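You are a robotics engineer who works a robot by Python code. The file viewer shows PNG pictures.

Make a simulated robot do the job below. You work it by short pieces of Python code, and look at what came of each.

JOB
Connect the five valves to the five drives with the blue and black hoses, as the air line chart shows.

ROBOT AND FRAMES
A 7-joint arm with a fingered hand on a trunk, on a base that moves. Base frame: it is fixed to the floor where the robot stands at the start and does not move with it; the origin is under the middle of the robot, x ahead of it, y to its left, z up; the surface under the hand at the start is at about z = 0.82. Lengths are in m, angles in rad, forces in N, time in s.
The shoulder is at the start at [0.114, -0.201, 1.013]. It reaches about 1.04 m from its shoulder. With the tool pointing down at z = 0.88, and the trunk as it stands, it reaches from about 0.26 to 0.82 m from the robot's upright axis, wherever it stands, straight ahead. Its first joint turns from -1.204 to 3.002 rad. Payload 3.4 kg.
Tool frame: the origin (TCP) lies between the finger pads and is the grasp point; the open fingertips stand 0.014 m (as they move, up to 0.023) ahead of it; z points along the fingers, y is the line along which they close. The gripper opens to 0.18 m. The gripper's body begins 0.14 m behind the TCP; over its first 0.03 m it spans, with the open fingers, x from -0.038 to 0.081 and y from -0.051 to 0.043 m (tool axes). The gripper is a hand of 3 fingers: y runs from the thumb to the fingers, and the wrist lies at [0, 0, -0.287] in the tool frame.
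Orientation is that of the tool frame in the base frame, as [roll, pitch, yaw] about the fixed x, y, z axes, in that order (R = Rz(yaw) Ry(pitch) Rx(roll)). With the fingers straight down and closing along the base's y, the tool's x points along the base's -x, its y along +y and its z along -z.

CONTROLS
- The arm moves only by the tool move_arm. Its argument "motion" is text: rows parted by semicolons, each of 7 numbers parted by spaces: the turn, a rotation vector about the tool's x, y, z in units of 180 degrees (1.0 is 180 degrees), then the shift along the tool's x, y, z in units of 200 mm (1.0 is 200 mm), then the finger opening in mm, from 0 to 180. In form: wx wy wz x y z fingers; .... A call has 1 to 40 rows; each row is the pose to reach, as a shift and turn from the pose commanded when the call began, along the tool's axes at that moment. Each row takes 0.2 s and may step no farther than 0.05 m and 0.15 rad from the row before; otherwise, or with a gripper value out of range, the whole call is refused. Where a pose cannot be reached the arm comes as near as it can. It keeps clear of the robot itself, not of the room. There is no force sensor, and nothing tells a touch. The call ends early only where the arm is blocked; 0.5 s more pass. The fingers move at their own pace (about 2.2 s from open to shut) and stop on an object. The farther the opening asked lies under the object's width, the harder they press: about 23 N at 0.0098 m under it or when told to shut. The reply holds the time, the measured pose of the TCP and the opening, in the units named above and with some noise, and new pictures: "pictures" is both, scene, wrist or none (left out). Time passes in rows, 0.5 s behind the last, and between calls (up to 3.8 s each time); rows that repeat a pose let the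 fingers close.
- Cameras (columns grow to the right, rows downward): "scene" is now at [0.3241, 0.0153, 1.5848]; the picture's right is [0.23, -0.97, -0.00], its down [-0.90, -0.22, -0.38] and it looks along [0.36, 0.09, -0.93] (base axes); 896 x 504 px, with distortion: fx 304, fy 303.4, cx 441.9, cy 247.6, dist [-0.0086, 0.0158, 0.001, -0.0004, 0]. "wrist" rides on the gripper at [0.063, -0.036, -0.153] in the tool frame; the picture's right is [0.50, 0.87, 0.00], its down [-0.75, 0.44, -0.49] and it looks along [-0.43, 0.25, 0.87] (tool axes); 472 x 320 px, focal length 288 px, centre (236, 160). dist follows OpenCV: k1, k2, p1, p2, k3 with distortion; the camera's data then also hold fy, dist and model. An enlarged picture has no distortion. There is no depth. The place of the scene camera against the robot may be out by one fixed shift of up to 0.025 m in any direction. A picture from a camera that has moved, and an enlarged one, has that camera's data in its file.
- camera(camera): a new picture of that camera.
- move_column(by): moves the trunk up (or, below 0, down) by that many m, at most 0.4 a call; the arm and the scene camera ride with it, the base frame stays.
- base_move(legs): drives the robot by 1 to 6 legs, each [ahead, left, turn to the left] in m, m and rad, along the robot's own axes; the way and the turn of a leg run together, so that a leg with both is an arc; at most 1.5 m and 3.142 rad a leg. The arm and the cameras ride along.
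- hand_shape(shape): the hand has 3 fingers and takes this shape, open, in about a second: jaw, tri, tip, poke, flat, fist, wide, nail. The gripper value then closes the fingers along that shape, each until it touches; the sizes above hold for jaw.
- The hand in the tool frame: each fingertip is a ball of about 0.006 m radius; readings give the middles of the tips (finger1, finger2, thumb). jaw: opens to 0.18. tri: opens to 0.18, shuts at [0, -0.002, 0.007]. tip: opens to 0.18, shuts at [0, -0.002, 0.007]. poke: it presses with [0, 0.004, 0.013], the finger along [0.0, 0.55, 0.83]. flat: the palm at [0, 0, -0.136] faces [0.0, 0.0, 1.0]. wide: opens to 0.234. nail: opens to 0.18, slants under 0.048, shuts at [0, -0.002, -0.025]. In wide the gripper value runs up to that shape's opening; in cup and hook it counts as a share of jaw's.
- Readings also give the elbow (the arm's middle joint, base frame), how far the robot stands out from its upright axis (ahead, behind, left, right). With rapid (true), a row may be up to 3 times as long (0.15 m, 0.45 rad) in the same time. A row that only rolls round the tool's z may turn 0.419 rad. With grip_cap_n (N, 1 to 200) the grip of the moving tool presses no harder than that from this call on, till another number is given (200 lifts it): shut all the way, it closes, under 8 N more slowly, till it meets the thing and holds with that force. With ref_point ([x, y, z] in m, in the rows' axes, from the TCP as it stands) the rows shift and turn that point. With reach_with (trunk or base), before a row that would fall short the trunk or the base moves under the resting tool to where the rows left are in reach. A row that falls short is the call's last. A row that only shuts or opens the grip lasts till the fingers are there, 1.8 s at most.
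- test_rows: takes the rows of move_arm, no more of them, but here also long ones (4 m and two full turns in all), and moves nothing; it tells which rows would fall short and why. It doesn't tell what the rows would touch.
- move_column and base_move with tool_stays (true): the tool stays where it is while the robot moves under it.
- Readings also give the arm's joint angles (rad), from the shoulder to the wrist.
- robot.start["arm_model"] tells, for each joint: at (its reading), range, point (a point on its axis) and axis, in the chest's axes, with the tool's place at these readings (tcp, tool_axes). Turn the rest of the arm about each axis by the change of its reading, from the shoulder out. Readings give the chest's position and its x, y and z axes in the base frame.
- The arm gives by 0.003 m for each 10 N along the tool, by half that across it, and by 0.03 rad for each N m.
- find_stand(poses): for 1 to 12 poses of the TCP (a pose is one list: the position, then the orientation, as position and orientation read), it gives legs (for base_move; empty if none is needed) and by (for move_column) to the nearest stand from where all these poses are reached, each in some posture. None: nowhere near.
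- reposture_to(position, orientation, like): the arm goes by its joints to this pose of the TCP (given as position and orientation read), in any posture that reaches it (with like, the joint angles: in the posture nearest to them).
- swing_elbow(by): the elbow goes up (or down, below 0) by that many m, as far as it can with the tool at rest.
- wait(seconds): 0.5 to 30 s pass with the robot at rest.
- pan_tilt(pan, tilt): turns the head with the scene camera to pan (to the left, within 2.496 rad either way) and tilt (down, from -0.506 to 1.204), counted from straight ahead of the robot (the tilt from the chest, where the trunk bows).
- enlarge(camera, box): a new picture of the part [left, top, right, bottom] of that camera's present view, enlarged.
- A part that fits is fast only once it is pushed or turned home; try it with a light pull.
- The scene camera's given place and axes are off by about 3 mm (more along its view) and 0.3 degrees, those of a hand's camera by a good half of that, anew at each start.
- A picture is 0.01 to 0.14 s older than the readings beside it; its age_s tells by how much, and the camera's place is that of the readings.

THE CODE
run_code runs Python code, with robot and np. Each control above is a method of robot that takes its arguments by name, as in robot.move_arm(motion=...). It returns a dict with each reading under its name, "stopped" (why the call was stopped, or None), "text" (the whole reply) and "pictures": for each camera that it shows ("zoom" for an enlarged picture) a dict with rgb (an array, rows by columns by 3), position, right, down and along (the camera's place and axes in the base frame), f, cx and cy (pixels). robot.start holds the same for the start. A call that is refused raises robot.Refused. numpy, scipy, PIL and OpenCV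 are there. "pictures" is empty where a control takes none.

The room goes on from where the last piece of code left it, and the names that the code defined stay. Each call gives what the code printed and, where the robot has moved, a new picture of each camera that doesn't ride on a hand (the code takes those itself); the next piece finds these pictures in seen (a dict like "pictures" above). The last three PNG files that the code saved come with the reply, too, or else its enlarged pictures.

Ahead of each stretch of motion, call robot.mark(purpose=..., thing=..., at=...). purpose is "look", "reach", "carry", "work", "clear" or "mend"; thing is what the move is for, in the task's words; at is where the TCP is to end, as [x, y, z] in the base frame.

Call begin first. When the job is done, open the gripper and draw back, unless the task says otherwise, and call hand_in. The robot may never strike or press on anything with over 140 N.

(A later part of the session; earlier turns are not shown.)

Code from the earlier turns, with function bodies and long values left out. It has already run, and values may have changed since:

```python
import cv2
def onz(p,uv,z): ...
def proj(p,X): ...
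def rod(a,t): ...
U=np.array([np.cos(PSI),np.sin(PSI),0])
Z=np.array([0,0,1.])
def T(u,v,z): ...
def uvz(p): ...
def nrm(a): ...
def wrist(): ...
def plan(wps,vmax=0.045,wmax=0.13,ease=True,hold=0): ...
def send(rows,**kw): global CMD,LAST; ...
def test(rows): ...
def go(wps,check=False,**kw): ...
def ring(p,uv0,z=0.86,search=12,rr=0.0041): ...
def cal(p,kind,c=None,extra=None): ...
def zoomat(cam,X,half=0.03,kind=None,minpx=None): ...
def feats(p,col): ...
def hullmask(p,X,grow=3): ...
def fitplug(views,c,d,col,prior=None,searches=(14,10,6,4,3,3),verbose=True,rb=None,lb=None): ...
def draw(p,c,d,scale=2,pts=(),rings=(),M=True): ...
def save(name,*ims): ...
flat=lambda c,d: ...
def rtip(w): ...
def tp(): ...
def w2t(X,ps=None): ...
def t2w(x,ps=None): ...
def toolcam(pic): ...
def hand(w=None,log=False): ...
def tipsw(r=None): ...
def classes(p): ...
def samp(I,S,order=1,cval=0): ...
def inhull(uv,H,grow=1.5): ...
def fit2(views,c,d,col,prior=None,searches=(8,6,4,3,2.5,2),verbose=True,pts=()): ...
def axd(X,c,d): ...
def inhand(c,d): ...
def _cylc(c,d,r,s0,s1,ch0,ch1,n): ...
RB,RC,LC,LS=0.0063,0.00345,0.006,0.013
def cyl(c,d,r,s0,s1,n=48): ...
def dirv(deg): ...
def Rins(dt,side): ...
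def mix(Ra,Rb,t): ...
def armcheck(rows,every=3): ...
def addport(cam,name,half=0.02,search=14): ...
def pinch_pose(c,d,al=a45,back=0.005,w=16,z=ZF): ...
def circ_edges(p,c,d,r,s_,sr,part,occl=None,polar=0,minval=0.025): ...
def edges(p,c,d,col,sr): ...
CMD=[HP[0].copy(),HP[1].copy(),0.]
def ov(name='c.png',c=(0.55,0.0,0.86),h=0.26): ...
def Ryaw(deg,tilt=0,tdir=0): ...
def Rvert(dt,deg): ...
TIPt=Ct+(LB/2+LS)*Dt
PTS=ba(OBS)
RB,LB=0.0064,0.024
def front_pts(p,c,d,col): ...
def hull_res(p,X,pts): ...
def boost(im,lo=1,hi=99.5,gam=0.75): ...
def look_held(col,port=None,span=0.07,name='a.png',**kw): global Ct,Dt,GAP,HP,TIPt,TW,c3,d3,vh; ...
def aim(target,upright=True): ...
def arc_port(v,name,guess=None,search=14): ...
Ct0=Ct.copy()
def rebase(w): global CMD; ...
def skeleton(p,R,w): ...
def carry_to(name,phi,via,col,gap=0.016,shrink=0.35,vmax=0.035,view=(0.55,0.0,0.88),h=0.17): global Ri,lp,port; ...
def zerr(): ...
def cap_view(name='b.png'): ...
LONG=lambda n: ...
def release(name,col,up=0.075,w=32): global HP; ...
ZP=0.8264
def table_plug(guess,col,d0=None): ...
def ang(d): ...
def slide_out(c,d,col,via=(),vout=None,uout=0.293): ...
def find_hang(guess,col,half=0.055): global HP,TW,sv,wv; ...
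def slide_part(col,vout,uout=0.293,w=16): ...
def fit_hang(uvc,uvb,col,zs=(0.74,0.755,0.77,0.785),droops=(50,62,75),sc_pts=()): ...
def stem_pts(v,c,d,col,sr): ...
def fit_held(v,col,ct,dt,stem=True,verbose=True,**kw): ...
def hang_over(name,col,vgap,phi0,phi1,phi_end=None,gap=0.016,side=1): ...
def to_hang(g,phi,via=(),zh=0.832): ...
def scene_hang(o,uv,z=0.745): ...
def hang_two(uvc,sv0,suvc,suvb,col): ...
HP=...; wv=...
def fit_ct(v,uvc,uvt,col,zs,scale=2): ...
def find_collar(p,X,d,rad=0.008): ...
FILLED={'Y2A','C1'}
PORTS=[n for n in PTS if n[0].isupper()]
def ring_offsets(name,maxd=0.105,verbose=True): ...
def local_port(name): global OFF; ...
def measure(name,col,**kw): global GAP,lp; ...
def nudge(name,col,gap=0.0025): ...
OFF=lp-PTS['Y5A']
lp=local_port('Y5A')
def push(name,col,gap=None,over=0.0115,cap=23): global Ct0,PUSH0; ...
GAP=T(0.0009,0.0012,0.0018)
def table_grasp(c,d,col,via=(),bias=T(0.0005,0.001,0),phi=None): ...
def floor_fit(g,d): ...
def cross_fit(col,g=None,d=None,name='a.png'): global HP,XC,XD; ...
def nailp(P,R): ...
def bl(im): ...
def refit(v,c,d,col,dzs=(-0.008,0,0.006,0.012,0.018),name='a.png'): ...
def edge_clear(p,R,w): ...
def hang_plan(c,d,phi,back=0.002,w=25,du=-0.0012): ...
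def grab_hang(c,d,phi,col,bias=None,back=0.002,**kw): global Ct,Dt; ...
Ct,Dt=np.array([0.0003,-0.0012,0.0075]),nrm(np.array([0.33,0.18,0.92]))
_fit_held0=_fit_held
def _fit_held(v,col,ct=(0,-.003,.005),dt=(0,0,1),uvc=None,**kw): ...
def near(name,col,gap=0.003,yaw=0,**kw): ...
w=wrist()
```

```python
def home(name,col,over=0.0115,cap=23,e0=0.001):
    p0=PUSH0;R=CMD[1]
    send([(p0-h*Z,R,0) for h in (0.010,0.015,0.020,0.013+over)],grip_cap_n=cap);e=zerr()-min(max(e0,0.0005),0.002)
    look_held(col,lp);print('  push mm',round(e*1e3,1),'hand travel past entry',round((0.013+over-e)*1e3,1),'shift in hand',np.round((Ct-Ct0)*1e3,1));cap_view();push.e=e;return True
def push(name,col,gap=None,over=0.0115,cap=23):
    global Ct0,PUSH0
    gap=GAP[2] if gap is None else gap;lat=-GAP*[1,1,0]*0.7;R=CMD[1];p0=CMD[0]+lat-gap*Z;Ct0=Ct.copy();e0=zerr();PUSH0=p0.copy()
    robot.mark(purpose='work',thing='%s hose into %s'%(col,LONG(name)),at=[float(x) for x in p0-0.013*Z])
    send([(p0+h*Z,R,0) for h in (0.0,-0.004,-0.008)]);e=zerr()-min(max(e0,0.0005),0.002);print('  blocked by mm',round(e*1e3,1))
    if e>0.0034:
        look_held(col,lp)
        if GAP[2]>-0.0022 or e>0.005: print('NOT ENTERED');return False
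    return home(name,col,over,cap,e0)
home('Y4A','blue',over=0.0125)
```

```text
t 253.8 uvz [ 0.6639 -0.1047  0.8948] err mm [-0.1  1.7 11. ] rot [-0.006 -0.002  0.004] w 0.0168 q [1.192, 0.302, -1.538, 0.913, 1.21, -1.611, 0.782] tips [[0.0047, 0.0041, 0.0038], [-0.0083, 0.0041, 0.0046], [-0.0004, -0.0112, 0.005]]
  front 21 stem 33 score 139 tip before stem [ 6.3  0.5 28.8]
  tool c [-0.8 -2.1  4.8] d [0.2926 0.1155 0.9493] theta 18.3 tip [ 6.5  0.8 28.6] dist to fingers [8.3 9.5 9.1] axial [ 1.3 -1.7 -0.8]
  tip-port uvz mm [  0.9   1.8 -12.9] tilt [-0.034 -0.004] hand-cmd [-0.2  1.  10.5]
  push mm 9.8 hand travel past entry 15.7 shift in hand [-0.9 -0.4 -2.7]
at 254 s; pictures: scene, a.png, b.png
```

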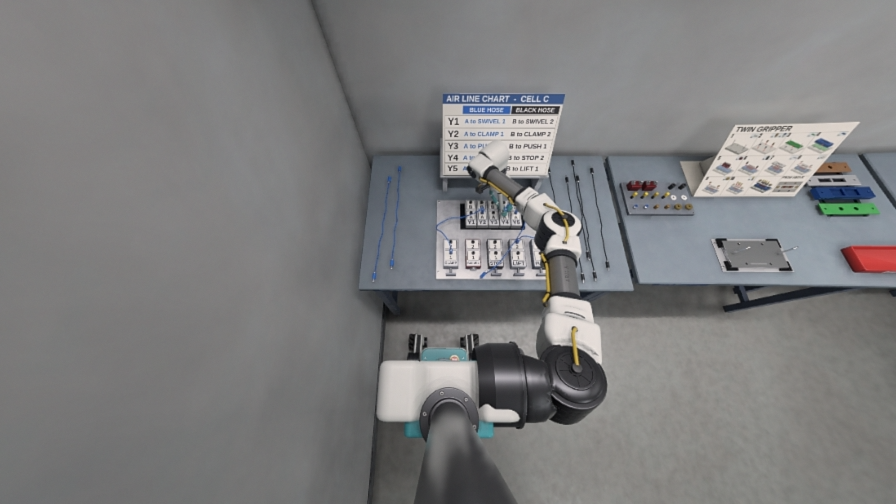

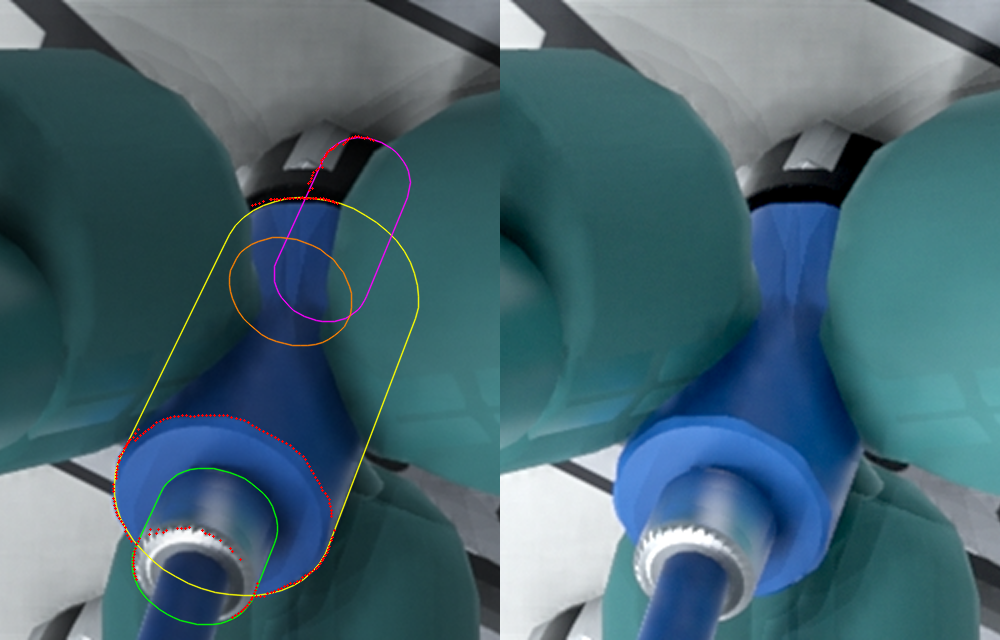

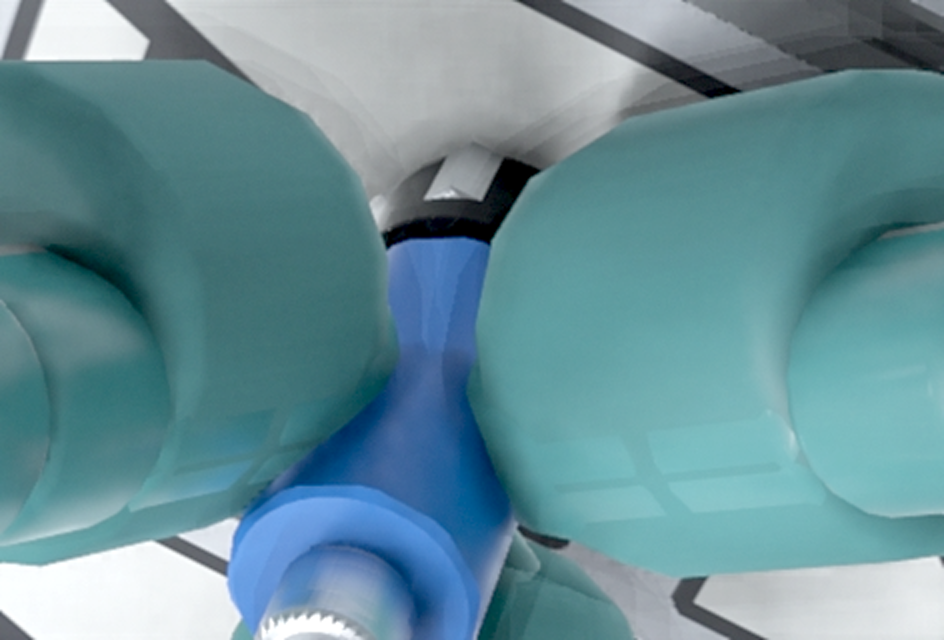

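```python
release('Y4A','blue');FILLED.add('Y4A');o=ov('c.png',(0.48,-0.06,0.84),0.16)
```

```text
t 255.6 uvz [ 0.6619 -0.1067  0.9613] err mm [-1.9 -0.5  2.5] rot [-0.004  0.003  0.001] w 0.0313 q [1.267, 0.387, -1.504, 1.098, 1.25, -1.73, 0.848] tips [[0.0194, 0.0103, 0.0068], [-0.0182, 0.0119, 0.007], [0.0004, -0.0221, 0.0069]]
at 256 s; pictures: scene, a.png, c.png
```

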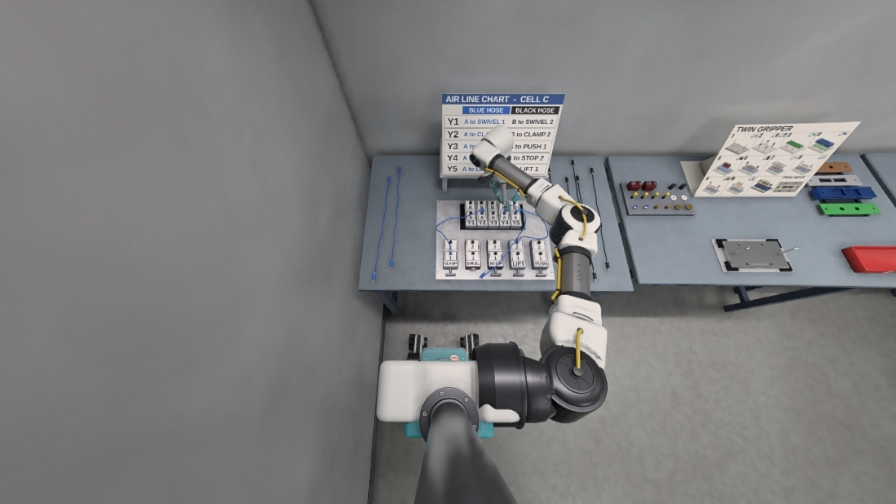

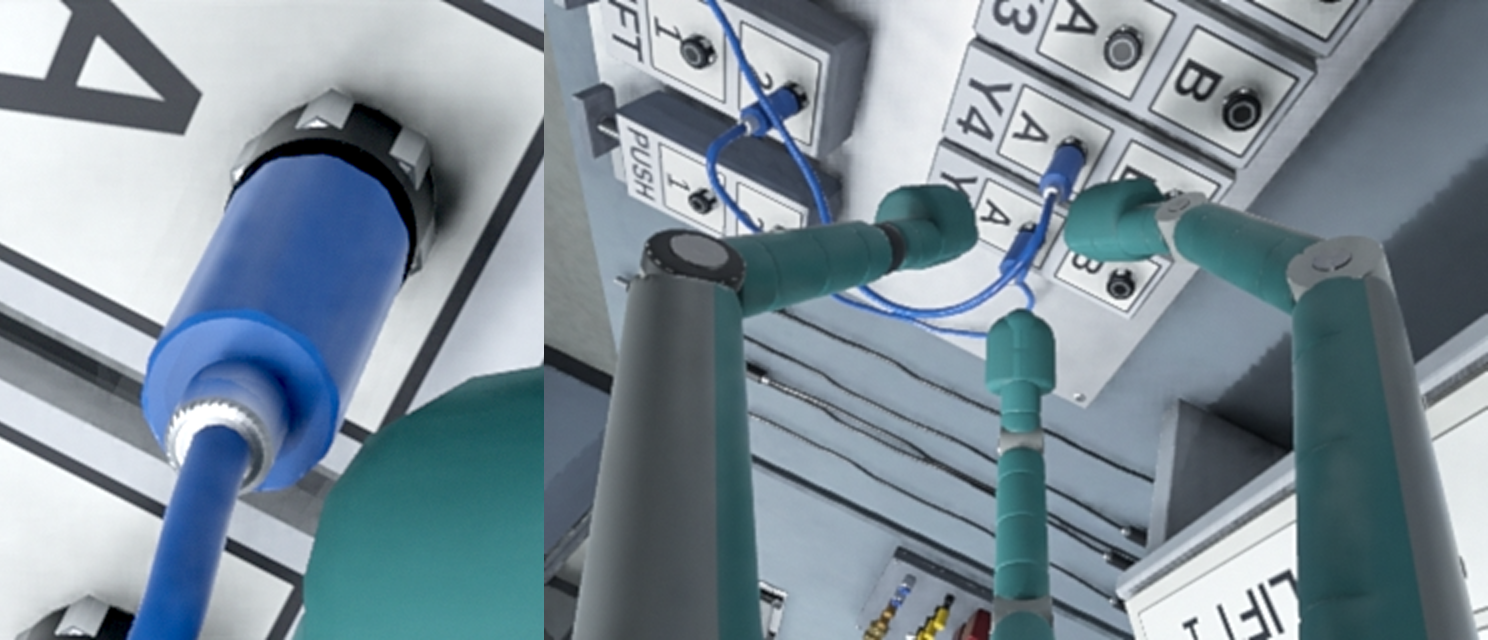

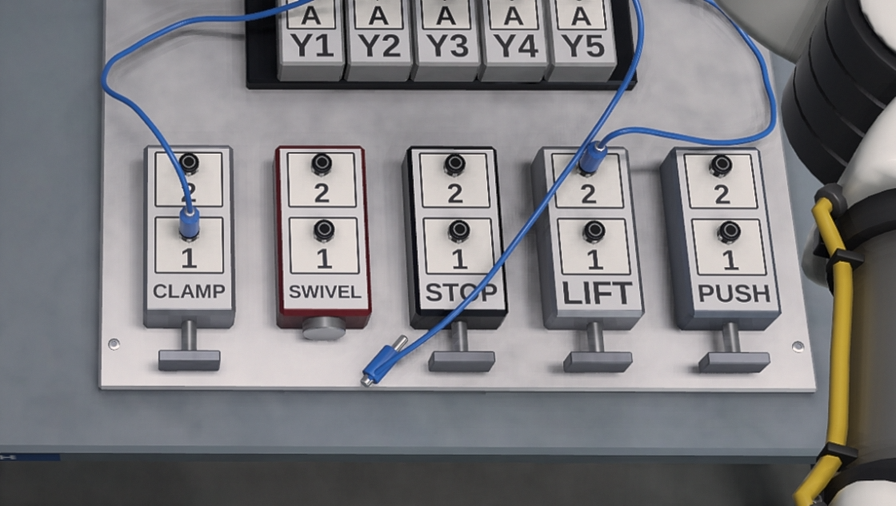

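```python
g=onz(o,(382,364),0.8345);print(uvz(g));z=cal(zoomat('scene',g,0.02,minpx=18),'s');save('a.png',z['rgb'])
z2=cal(zoomat('scene',T(0.65,-0.15,0.91),0.06,minpx=25),'s');save('b.png',z2['rgb'])
```

```text
[ 0.4053 -0.0133  0.8345]
at 256 s; pictures: a.png, b.png
```

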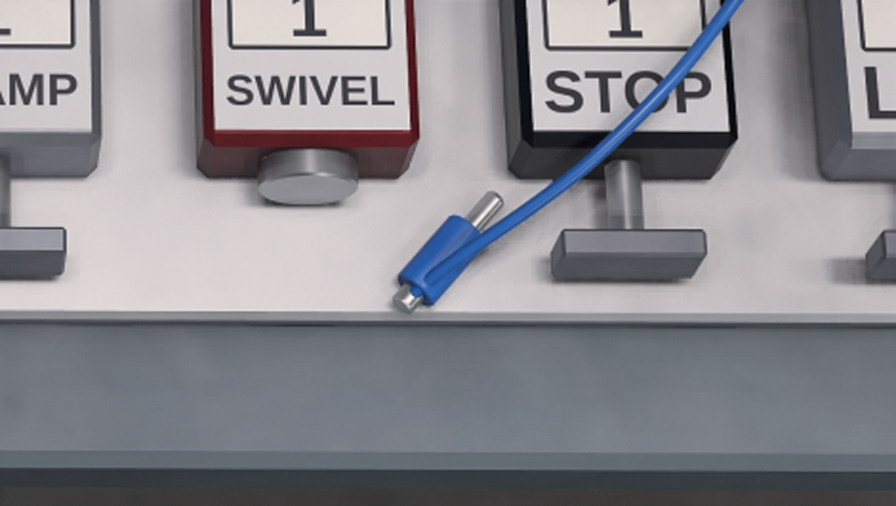

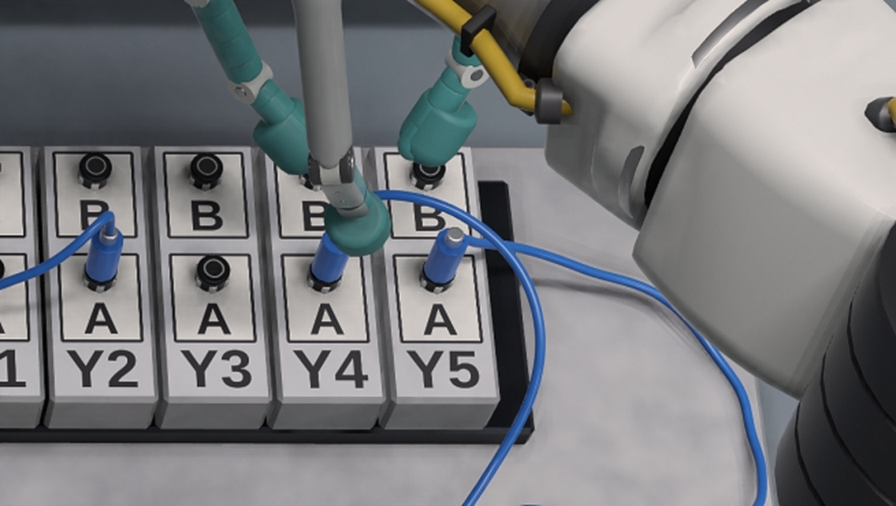

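```python
def scene_off(names=('W1','S1','L1','W2')):
    out=[]
    for n in names:
        z_=cal(zoomat('scene',PTS[n],0.01,minpx=14),'s');c,k,q=ring(z_,proj(z_,PTS[n]).round(),z=PTS[n][2],search=18);o_=onz(z_,c,PTS[n][2])-PTS[n];print(n,np.round(uvz(o_)*1e3,1),round(k,2),round(q));
        if q>25: out.append(o_)
    return np.median(out,0)
SOFF=scene_off();print(uvz(SOFF))
def table_plug(guess,col,d0=None,zp=None):
    zp=ZP if zp is None else zp
    z=cal(zoomat('scene',guess+SOFF,0.02,minpx=22),'s');d0=-U if d0 is None else d0
    c,d=fitplug([z],guess+SOFF,d0,col,lambda c,d:[d[2]/0.0003,(c[2]-zp)/0.0001],searches=(12,8,6,4,3),rb=RB+0.0001);save('c.png',cv2.resize(draw(z,c,d,scale=1)[130:380,320:570],None,fx=2,fy=2));return c-SOFF,nrm(d*[1,1,0])
c1,d1=table_plug(g-SOFF,'blue',dirv(-42),0.8345);print(uvz(c1),ang(d1))
```

```text
W1 [3.3 0.3 0. ] 0.94 66
S1 [ 3.5  0.3 -0. ] 0.93 66
L1 [3.5 0.6 0. ] 0.93 66
W2 [3.5 0.5 0. ] 0.99 66
[0.0035 0.0004 0.    ]
fit n [79] rms 0.8 c [ 0.4051 -0.0129  0.8345] d [ 0.7468 -0.665  -0.    ]
[ 0.4017 -0.0133  0.8345] -41.684564994387365
at 256 s; pictures: c.png
```

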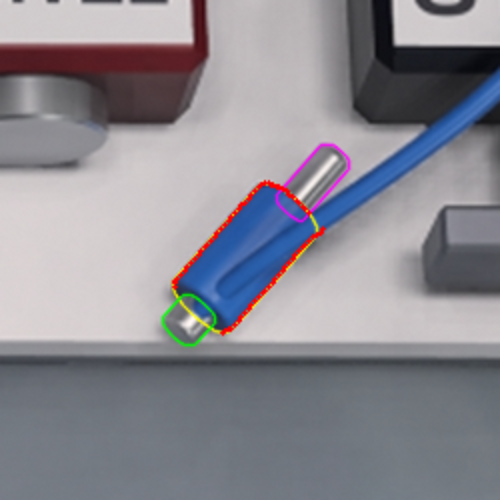

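```python
def table_grasp(c,d,col,via=(),bias=T(0.0005,0.001,0),phi=None,ztip=0.8212,w=31,cap=5):
    phi=(ang(-d)+90) if phi is None else phi;R=Ryaw(phi);p=np.array([c[0],c[1],ztip])-R@np.array([0,-0.0035,0.007])-bias
    robot.mark(purpose='reach',thing=col+' hose',at=[float(x) for x in p])
    rows=plan(list(via)+[(p+0.045*Z,R,w),(p+0.004*Z,R,w)],vmax=0.04)+[(p,R,w),(p,R,0),(p,R,0)]
    if 'every row' not in test(rows): armcheck(rows);return
    r=send(rows,grip_cap_n=cap);tp();print('   plug',np.round(uvz(c)*1e3,1));h=zoomat('wrist',tipsw().mean(0),0.035);save('a.png',cv2.resize(boost(h['rgb']),None,fx=2,fy=2,interpolation=cv2.INTER_CUBIC));return r
r=table_grasp(c1,d1,'blue',via=[(T(0.55,-0.06,0.985),Ryaw(20,6,50),30),(T(0.43,-0.02,0.945),Ryaw(43,2),28)],phi=48,ztip=0.8305,w=27,bias=T(-0.0005,0.001,0))
```

```text
15 rows: every row is in reach
fingertips at the last pose, as now bent (base frame): [[0.392, 0.057, 0.832], [0.423, 0.035, 0.832], [0.389, 0.019, 0.832]]
t 259.6 uvz [ 0.4016 -0.0122  0.8418] err mm [-2.8 -0.8  4.3] rot [-0.005 -0.     0.002] w 0.0165 q [0.899, 0.827, -1.648, 2.128, 0.867, -1.361, 0.564] tips [[0.0084, 0.0069, 0.0056], [-0.0106, 0.0069, 0.0065], [0.0001, -0.0137, 0.0072]]
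   tips uvz [[400.6, -3.4, 835.1], [414.8, -16.1, 834.3], [393.1, -24.3, 833.7]]
   plug [401.7 -13.3 834.5]
at 260 s; pictures: scene, a.png
```

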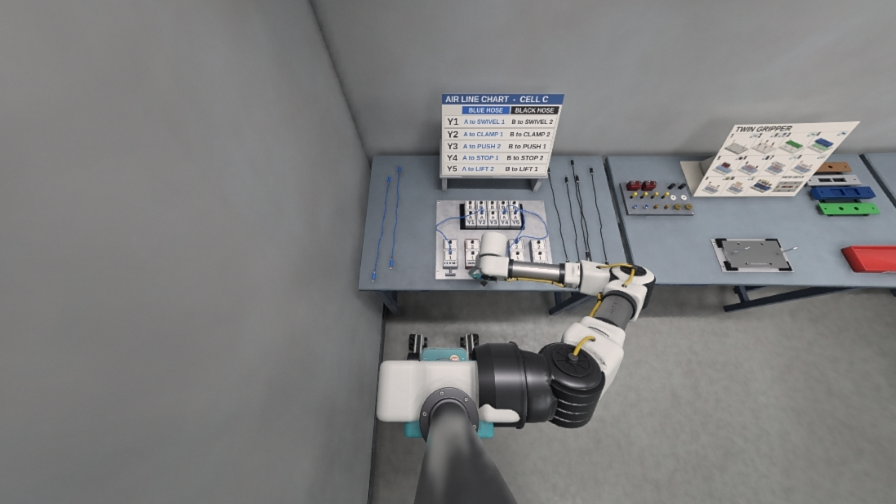

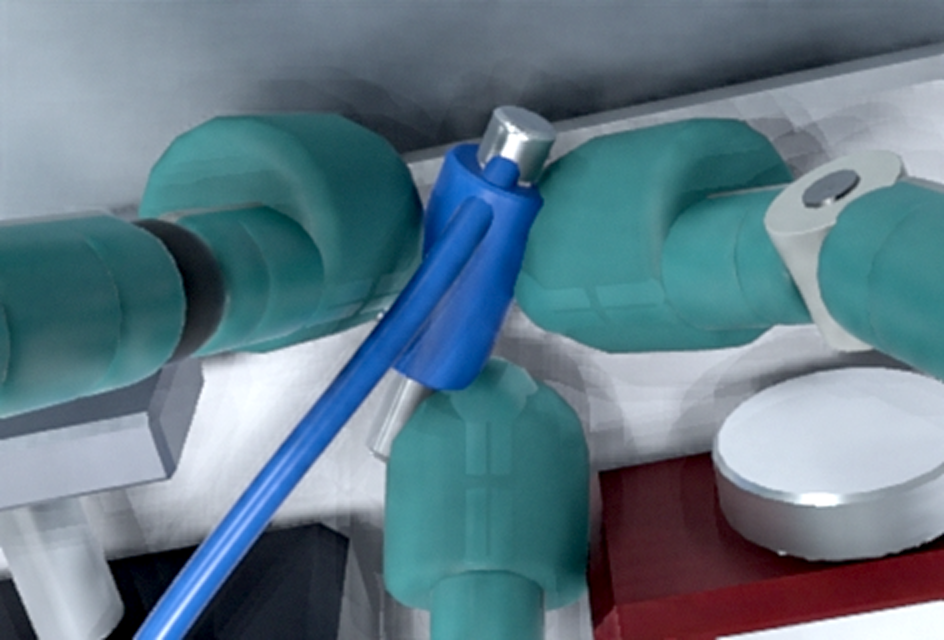

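```python
def P2tcp(P,R): return P-R@np.array([0,-0.0035,0.007])
p,R=CMD[0].copy(),CMD[1];R2=Ryaw(120,3);p2=P2tcp(T(0.312,-0.088,0.826),R2)
robot.mark(purpose='carry',thing='blue hose end to the bench edge',at=[float(x) for x in p2])
CM0=[x.copy() if hasattr(x,'copy') else x for x in CMD]
rows=plan([(p+0.008*Z-0.004*U,R,0),(P2tcp(T(0.358,-0.035,0.836),Ryaw(72,2)),Ryaw(72,2),0),(p2,R2,0)],vmax=0.022)+[(p2,R2,0),(p2,R2,42)]
if 'every row' in test(rows):
    send(rows);find_hang(T(0.312,-0.095,0.77),'blue',half=0.06)
```

```text
14 rows: every row is in reach
fingertips at the last pose, as now bent (base frame): [[0.306, -0.048, 0.83], [0.32, -0.036, 0.828], [0.324, -0.058, 0.828]]
t 263.6 uvz [ 0.3088 -0.0853  0.8354] err mm [-1.8 -0.5  2.3] rot [-0.003 -0.    -0.002] w 0.0429 q [0.979, 1.068, -1.911, 2.314, 0.778, -1.215, -0.635] tips [[0.0228, 0.0126, 0.0072], [-0.0232, 0.0139, 0.0073], [-0.0002, -0.0268, 0.0072]]
at 265 s; pictures: scene, a.png
```

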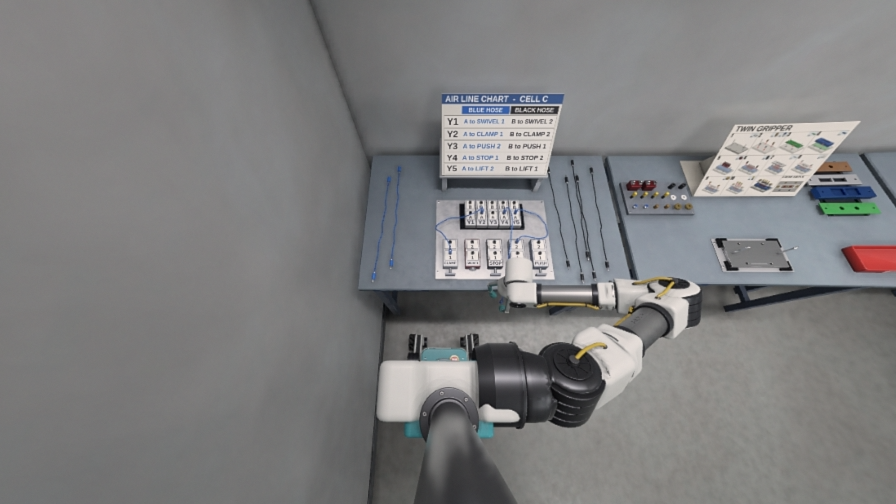

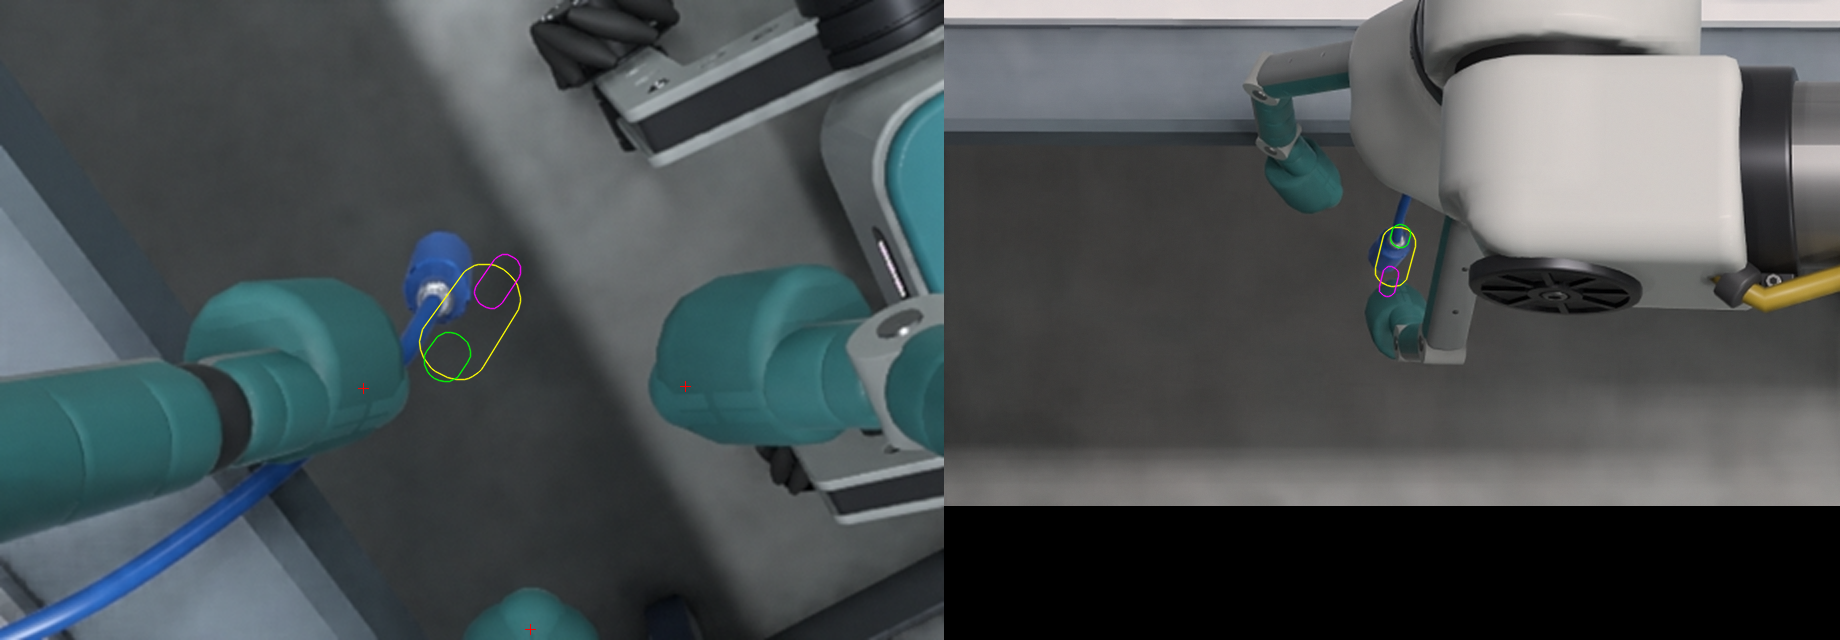

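```python
_cal=cal
def cal(p,kind,c=None,extra=None):
    q=_cal(p,kind,c,extra)
    if kind=='s': q['position']=q['position']-SOFF
    return q
def scene_off(names=('W1','S1','L1','W2')):
    out=[]
    for n in names:
        z_=cal(zoomat('scene',PTS[n],0.01,minpx=14),'s');c,k,q=ring(z_,proj(z_,PTS[n]).round(),z=PTS[n][2],search=18);o_=onz(z_,c,PTS[n][2])-PTS[n]
        if q>40: out.append(o_)
    return np.median(out,0) if out else 0*Z
def table_plug(guess,col,d0=None,zp=None):
    zp=ZP if zp is None else zp
    z=cal(zoomat('scene',guess,0.02,minpx=22),'s');d0=-U if d0 is None else d0
    c,d=fitplug([z],guess,d0,col,lambda c,d:[d[2]/0.0003,(c[2]-zp)/0.0001],searches=(12,8,6,4,3),rb=RB+0.0001);save('c.png',cv2.resize(draw(z,c,d,scale=1)[130:380,320:570],None,fx=2,fy=2));return c,nrm(d*[1,1,0])
g=onz(wv,(438/2,275/2),0.745);print(uvz(g))
HP=hand();TW=tipsw();wv=cal(zoomat('wrist',g,0.02),'w');sv0=cal(zoomat('scene',g,0.015,minpx=14),'s')
vb=dict(wv);vb['rgb']=boost(wv['rgb']);save('a.png',draw(vb,None,None));save('b.png',boost(sv0['rgb']))
```

```text
[ 0.3163 -0.1003  0.745 ]
at 265 s; pictures: a.png, b.png
```

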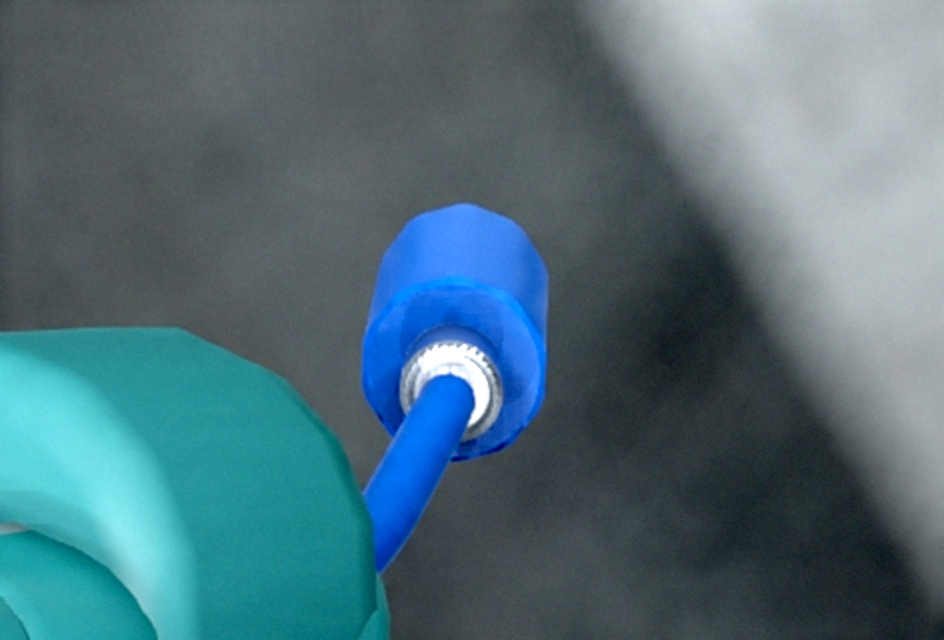

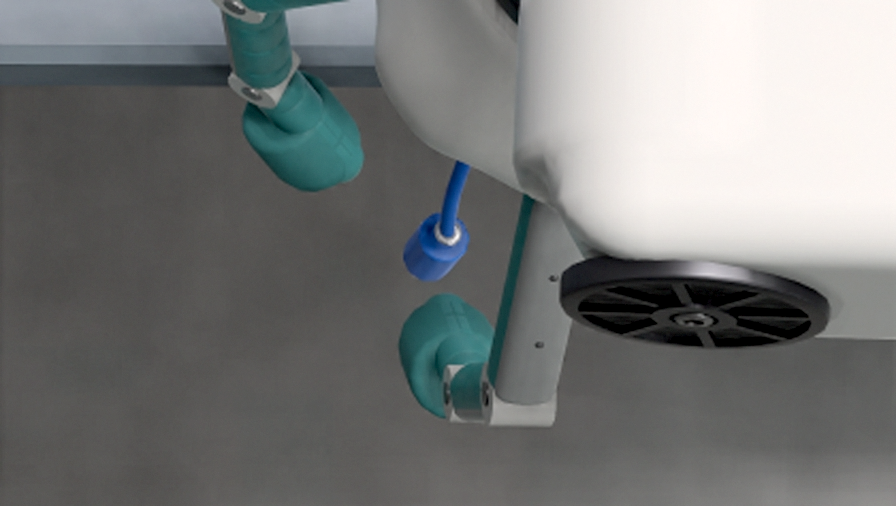

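```python
cc,dd=hang_two((451,391),sv0,(448,235),(436,247),'blue');p,R=hang_plan(cc,dd,120)
```

```text
collar [ 0.318  -0.0991  0.7566] [0.0006 0.0006]
rough [ 0.3182 -0.0992  0.7386] [ 0.009  -0.0064 -0.9999]
fit {'body': 163, 'collar': 31, 'stem': 0} score 156.7 c [ 0.3181 -0.0992  0.7392] d [-0.0162 -0.0106 -0.9998]
droop 89 tilt -10.0 theta 11
at 265 s; pictures: a.png
```

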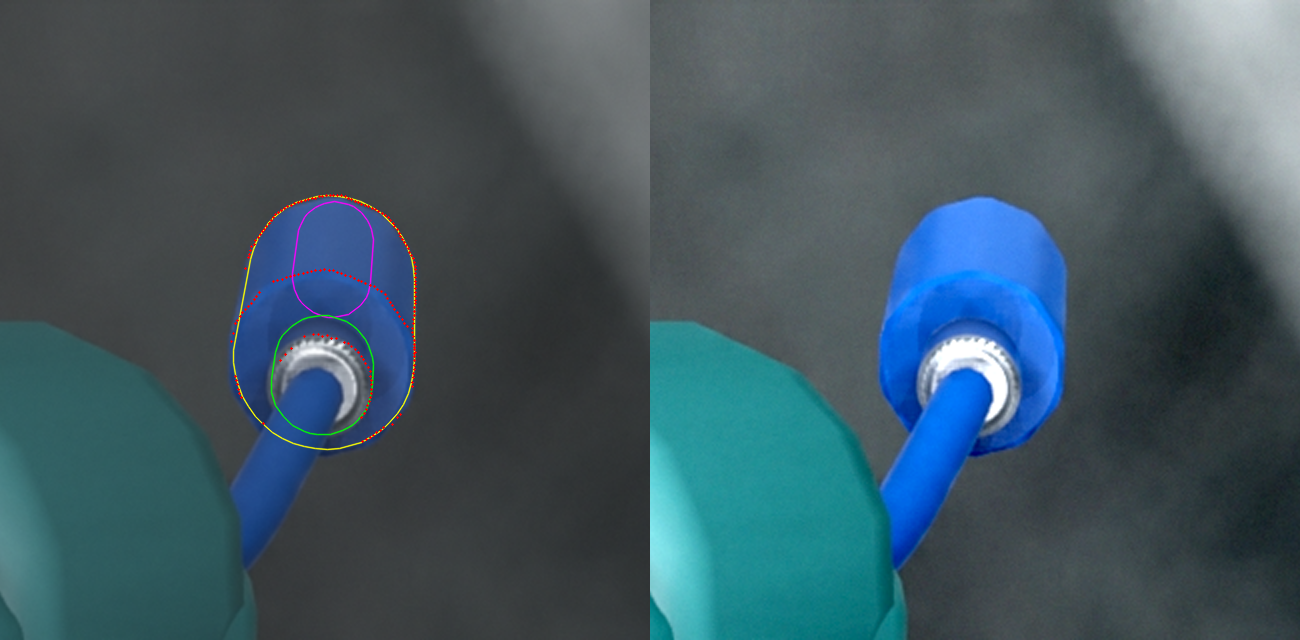

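```python
cc=T(0.318,-0.0995,0.7405);r=grab_hang(cc,dd,120,'blue',back=0.001)
```

```text
droop 89 tilt -10.0 theta 11
bias [-1.7 -0.5  2.9]
clear [14, 10, 11, 9, 5, 3]
9 rows: every row is in reach
fingertips at the last pose, as now bent (base frame): [[0.3, -0.064, 0.737], [0.336, -0.036, 0.744], [0.342, -0.082, 0.744]]
t 268.1 uvz [ 0.3151 -0.0983  0.7482] err mm [-1.9  0.5  2.1] rot [-0.001  0.003  0.002] w 0.0098 q [0.757, 1.033, -1.984, 2.115, 0.26, -1.021, -0.447] tips [[0.0106, 0.006, 0.0068], [-0.009, 0.0048, 0.0065], [0.0005, -0.0096, 0.0071]]
  front 34 stem 26 score 180 tip before stem [ 5.5  3.  26.9]
  tool c [0.1 0.9 2.4] d [0.2145 0.0828 0.9732] theta 13.3 tip [ 5.4  3.  26.7] dist to fingers [10.4 10.4 10.9] axial [7.  2.4 3.8]
at 268 s; pictures: scene, a.png
```

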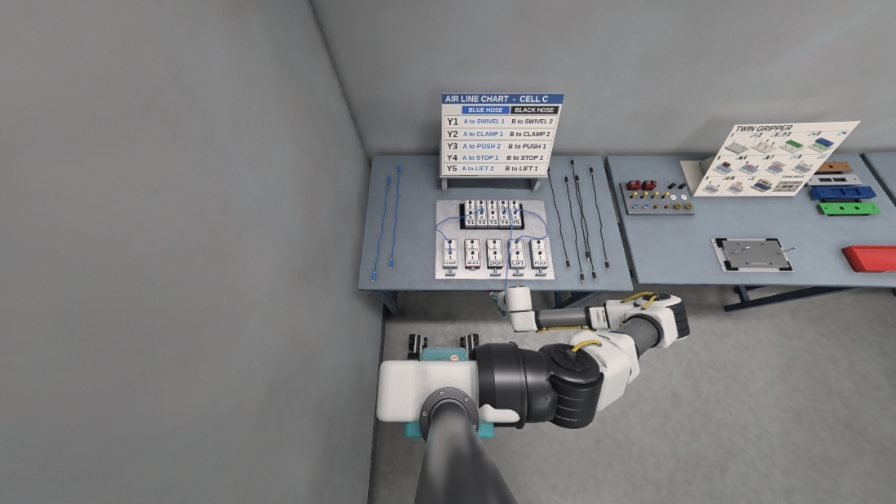

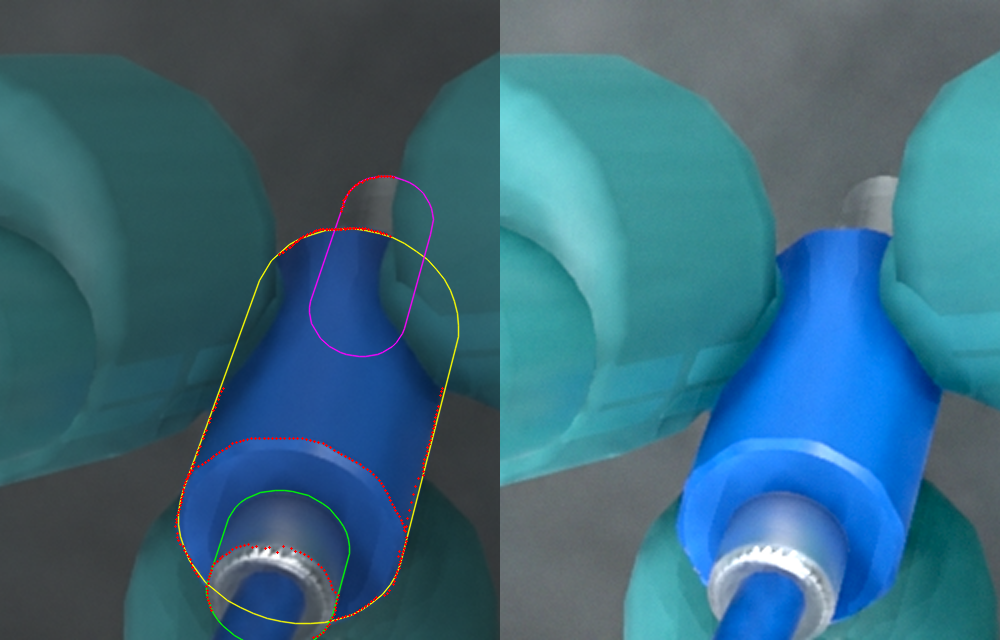

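```python
p,R=CMD[0].copy(),CMD[1];p2=p-0.0062*(HP[1]@Dt)
robot.mark(purpose='mend',thing='grip on the blue plug',at=[float(x) for x in p2])
send([(p,R,22),(p2,R,22),(p2,R,22),(p2,R,0),(p2,R,0)]);Ct=Ct+0.006*Dt;look_held('blue',span=0.08)
```

```text
t 271.1 uvz [ 0.3144 -0.0992  0.7538] err mm [-2.9 -0.7  1.5] rot [-0.001  0.003  0.002] w 0.0108 q [0.763, 1.042, -1.983, 2.135, 0.265, -1.031, -0.45] tips [[0.0091, 0.005, 0.006], [-0.0076, 0.005, 0.0073], [0.0008, -0.0107, 0.0071]]
  front 35 stem 38 score 166 tip before stem [ 9.5  1.9 33.4]
  tool c [ 2.1 -0.6  9.6] d [0.2938 0.1012 0.9505] theta 18.1 tip [ 9.4  1.9 33.3] dist to fingers [ 9.6 10.5  9.8] axial [-0.8 -4.4 -3.7]
at 271 s; pictures: scene, a.png
```

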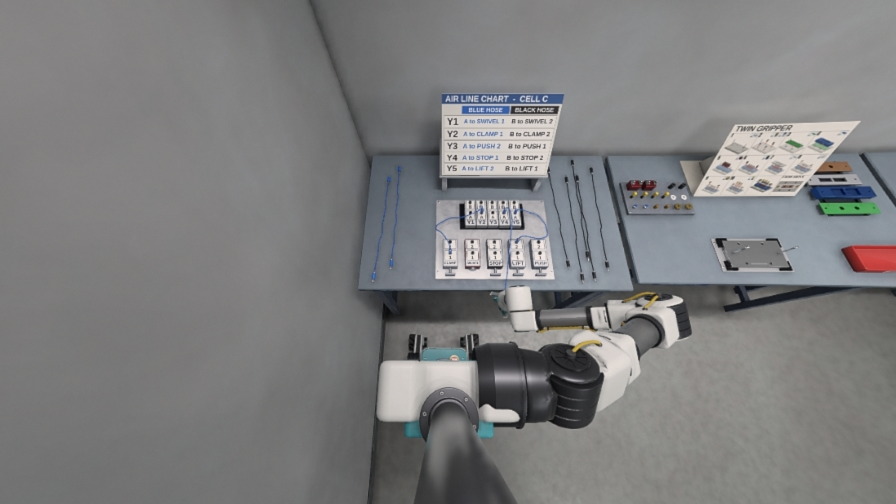

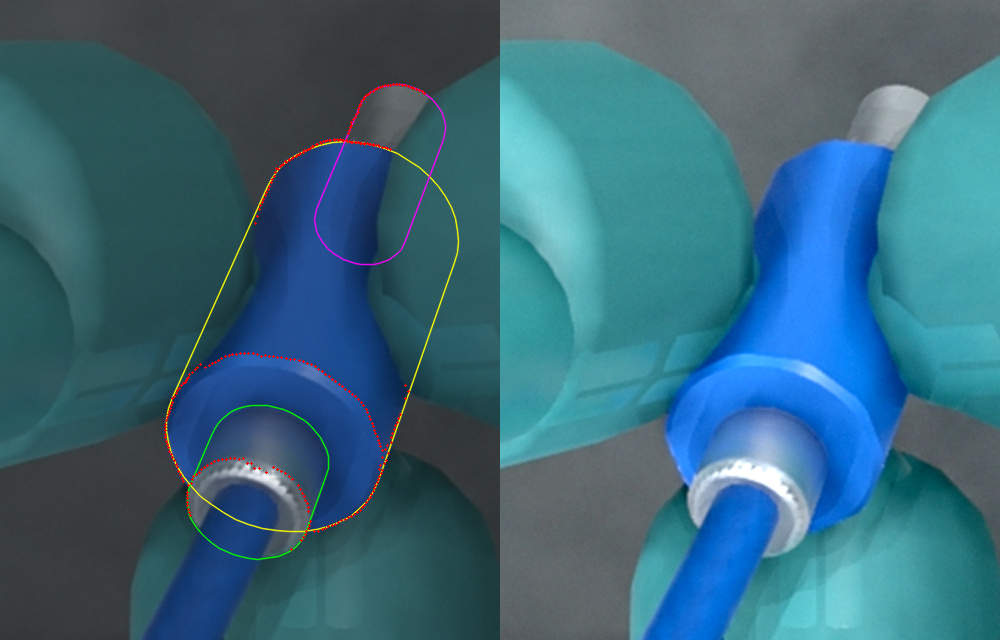

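```python
robot.mark(purpose='carry',thing='blue hose to STOP 1',at=[float(x) for x in PTS['S1']+0.03*Z])
via=[(T(0.306,-0.099,0.815),Ryaw(118,-2)),(T(0.335,-0.09,0.90),Ryaw(92,9)),(T(0.395,-0.065,0.955),Ryaw(45,8,30)),(T(0.455,-0.055,0.955),Ryaw(5,11,55))]
r=carry_to('S1',-10,via,'blue',shrink=0.8,view=(0.52,-0.08,0.86),h=0.16)
```

```text
22 rows: every row is in reach
fingertips at the last pose, as now bent (base frame): [[0.494, 0.003, 0.914], [0.493, -0.014, 0.917], [0.478, -0.005, 0.917]]
t 276.1 uvz [ 0.4863 -0.062   0.9223] err mm [-0.6  1.   1.7] rot [-0.006 -0.003  0.002] w 0.0126 q [1.138, 0.71, -1.585, 1.92, 1.196, -1.669, 1.424] tips [[0.0087, 0.0035, 0.0064], [-0.008, 0.0031, 0.007], [0.0001, -0.0119, 0.0055]]
  front 22 stem 25 score 119 tip before stem [ 7.8  0.1 33.8]
  tool c [ 1.6 -1.7  9.8] d [0.2614 0.0917 0.9609] theta 16.1 tip [ 8.1  0.6 33.8] dist to fingers [ 9.4 10.   9.7] axial [-0.9 -4.7 -5.4]
  tip-port uvz mm [ 1.4  1.  17.8] tilt [0.014 0.016] hand-cmd [0.3 0.7 1.6]
  rings {}
  no ring seen
at 276 s; pictures: scene, a.png, b.png
```

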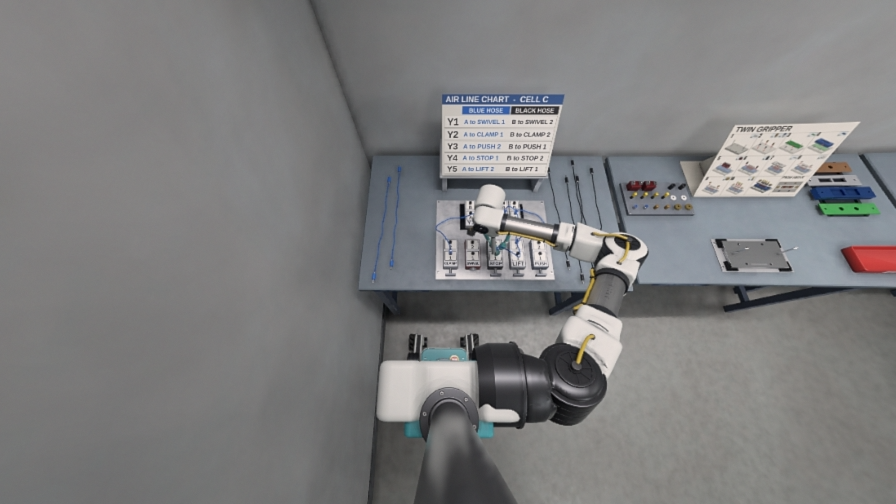

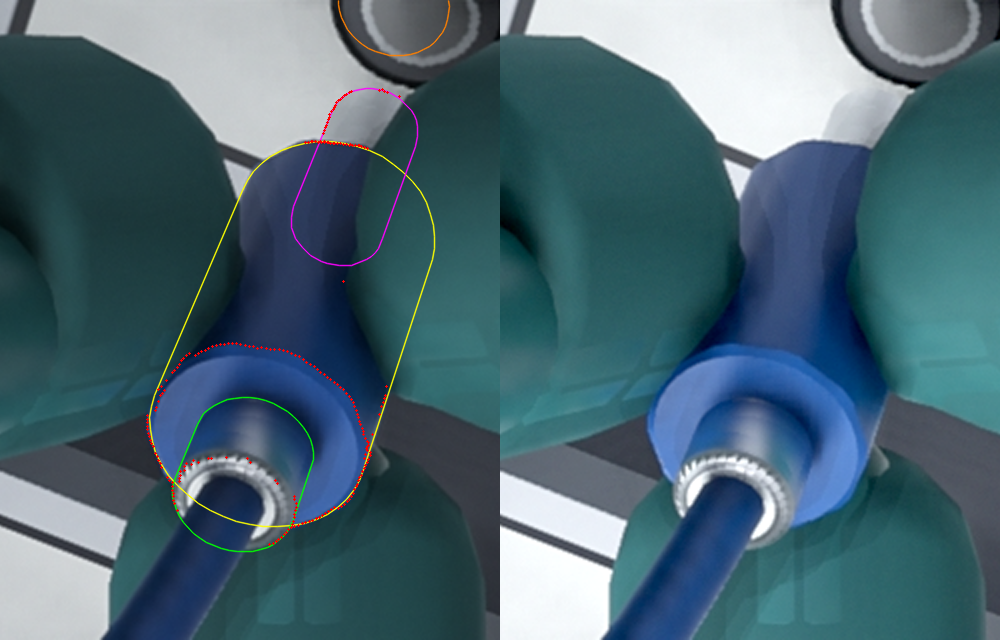

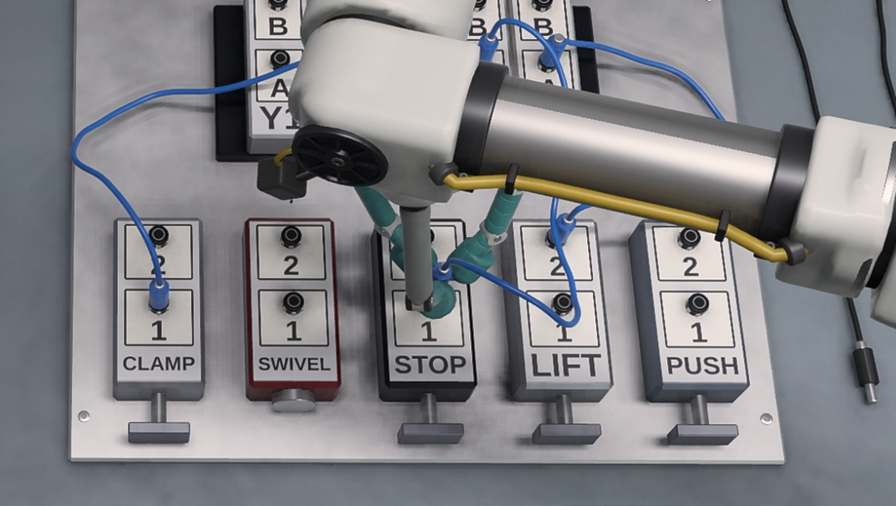

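```python
for n in ('S1','S2','W1','W2'):
    z=cal(zoomat('wrist',PTS[n],0.012),'w');c,k,q=ring(z,proj(z,PTS[n]).round(),z=PTS[n][2],search=34);print(n,np.round(proj(cal(wrist(),'w'),PTS[n])),np.round(uvz(onz(z,c,PTS[n][2])-PTS[n])*1e3,2),k,q)
save('a.png',cv2.resize(boost(wrist()['rgb']),None,fx=2,fy=2,interpolation=cv2.INTER_CUBIC))
```

```text
S1 [246.  97.] [1.99 0.26 0.  ] 0.9509412578845945 46.910020452100284
S2 [304. 121.] [-1.48  4.52  0.  ] 1.0391769618971485 -2.938795515992309
W1 [301. -39.] [ 0.26 -2.    0.  ] 0.8815229798043478 -13.986346814638983
W2 [380.  -4.] [ 2.2  -0.38  0.  ] 0.914157151552013 41.10385536137713
at 276 s; pictures: a.png
```

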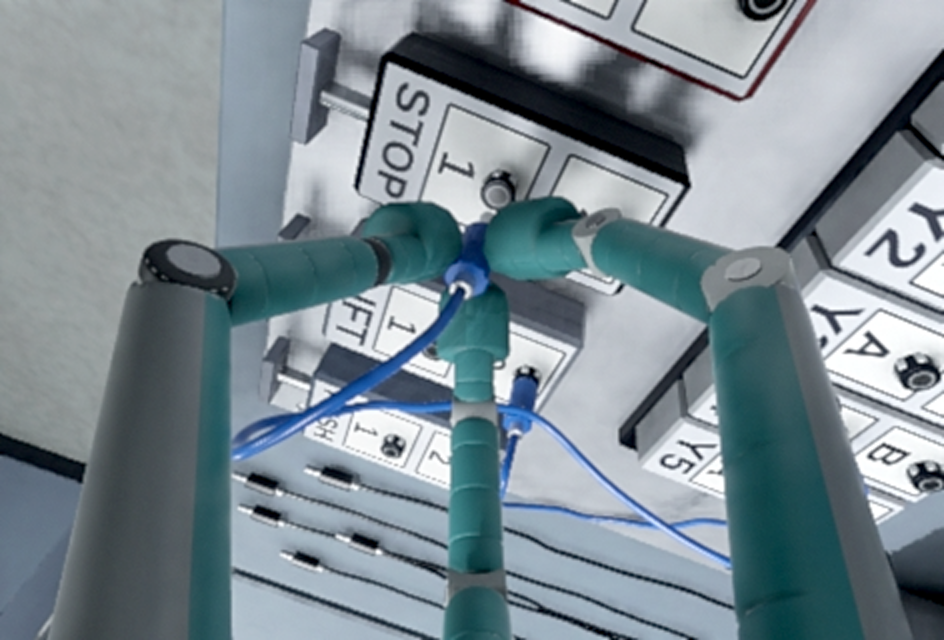

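```python
def ring_offsets(name,maxd=0.105,verbose=True):
    base=cal(wrist(),'w');out={}
    for n in sorted(PORTS,key=lambda n:np.linalg.norm(PTS[n]-PTS[name])):
        if n in FILLED or np.linalg.norm(PTS[n]-PTS[name])>maxd or len(out)>=4: continue
        uv=proj(base,PTS[n])
        if not(10<uv[0]<462 and 8<uv[1]<310) or (PTS[n]-base['position'])@base['along']<0.05: continue
        z=cal(zoomat('wrist',PTS[n],0.012),'w');c,k,q=ring(z,proj(z,PTS[n]+0.5*OFF).round(),z=PTS[n][2],search=26)
        if q>42 and .9<k<1.02: out[n]=onz(z,c,PTS[n][2])-PTS[n]
    if verbose: print('  rings',{n:np.round(uvz(o)[:2]*1e3,2).tolist() for n,o in out.items()})
    return out
lp=local_port('S1');near('S1','blue',gap=0.004,yaw=-50);o=ov('b.png',(0.52,-0.08,0.86),0.16)
```

```text
rings {'S1': [2.01, 0.26]}
9 rows: every row is in reach
fingertips at the last pose, as now bent (base frame): [[0.497, -0.005, 0.9], [0.484, -0.014, 0.904], [0.481, 0.003, 0.904]]
t 278.3 uvz [ 0.4854 -0.0641  0.9086] err mm [-1.8  1.2  1.8] rot [-0.004  0.005  0.   ] w 0.0124 q [1.058, 0.733, -1.433, 1.77, 1.367, -1.627, 2.084] tips [[0.0087, 0.0035, 0.0064], [-0.0078, 0.0037, 0.0069], [0.0001, -0.0119, 0.0055]]
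  front 29 stem 37 score 126 tip before stem [ 8.  -0.  34.1]
  tool c [ 1.6 -1.7 10.3] d [0.2626 0.0725 0.9622] theta 15.8 tip [ 8.1  0.1 34.3] dist to fingers [ 9.5 10.   9.8] axial [-1.5 -5.3 -5.7]
  rings {'S2': [0.98, 0.32], 'L1': [0.41, 0.89]}
  arc S1 [-0.01  0.22  0.  ] q 42
  gap uvz mm [-1.94  0.93  3.6 ] tilt [-0.012  0.02 ]
at 278 s; pictures: scene, a.png, b.png
```

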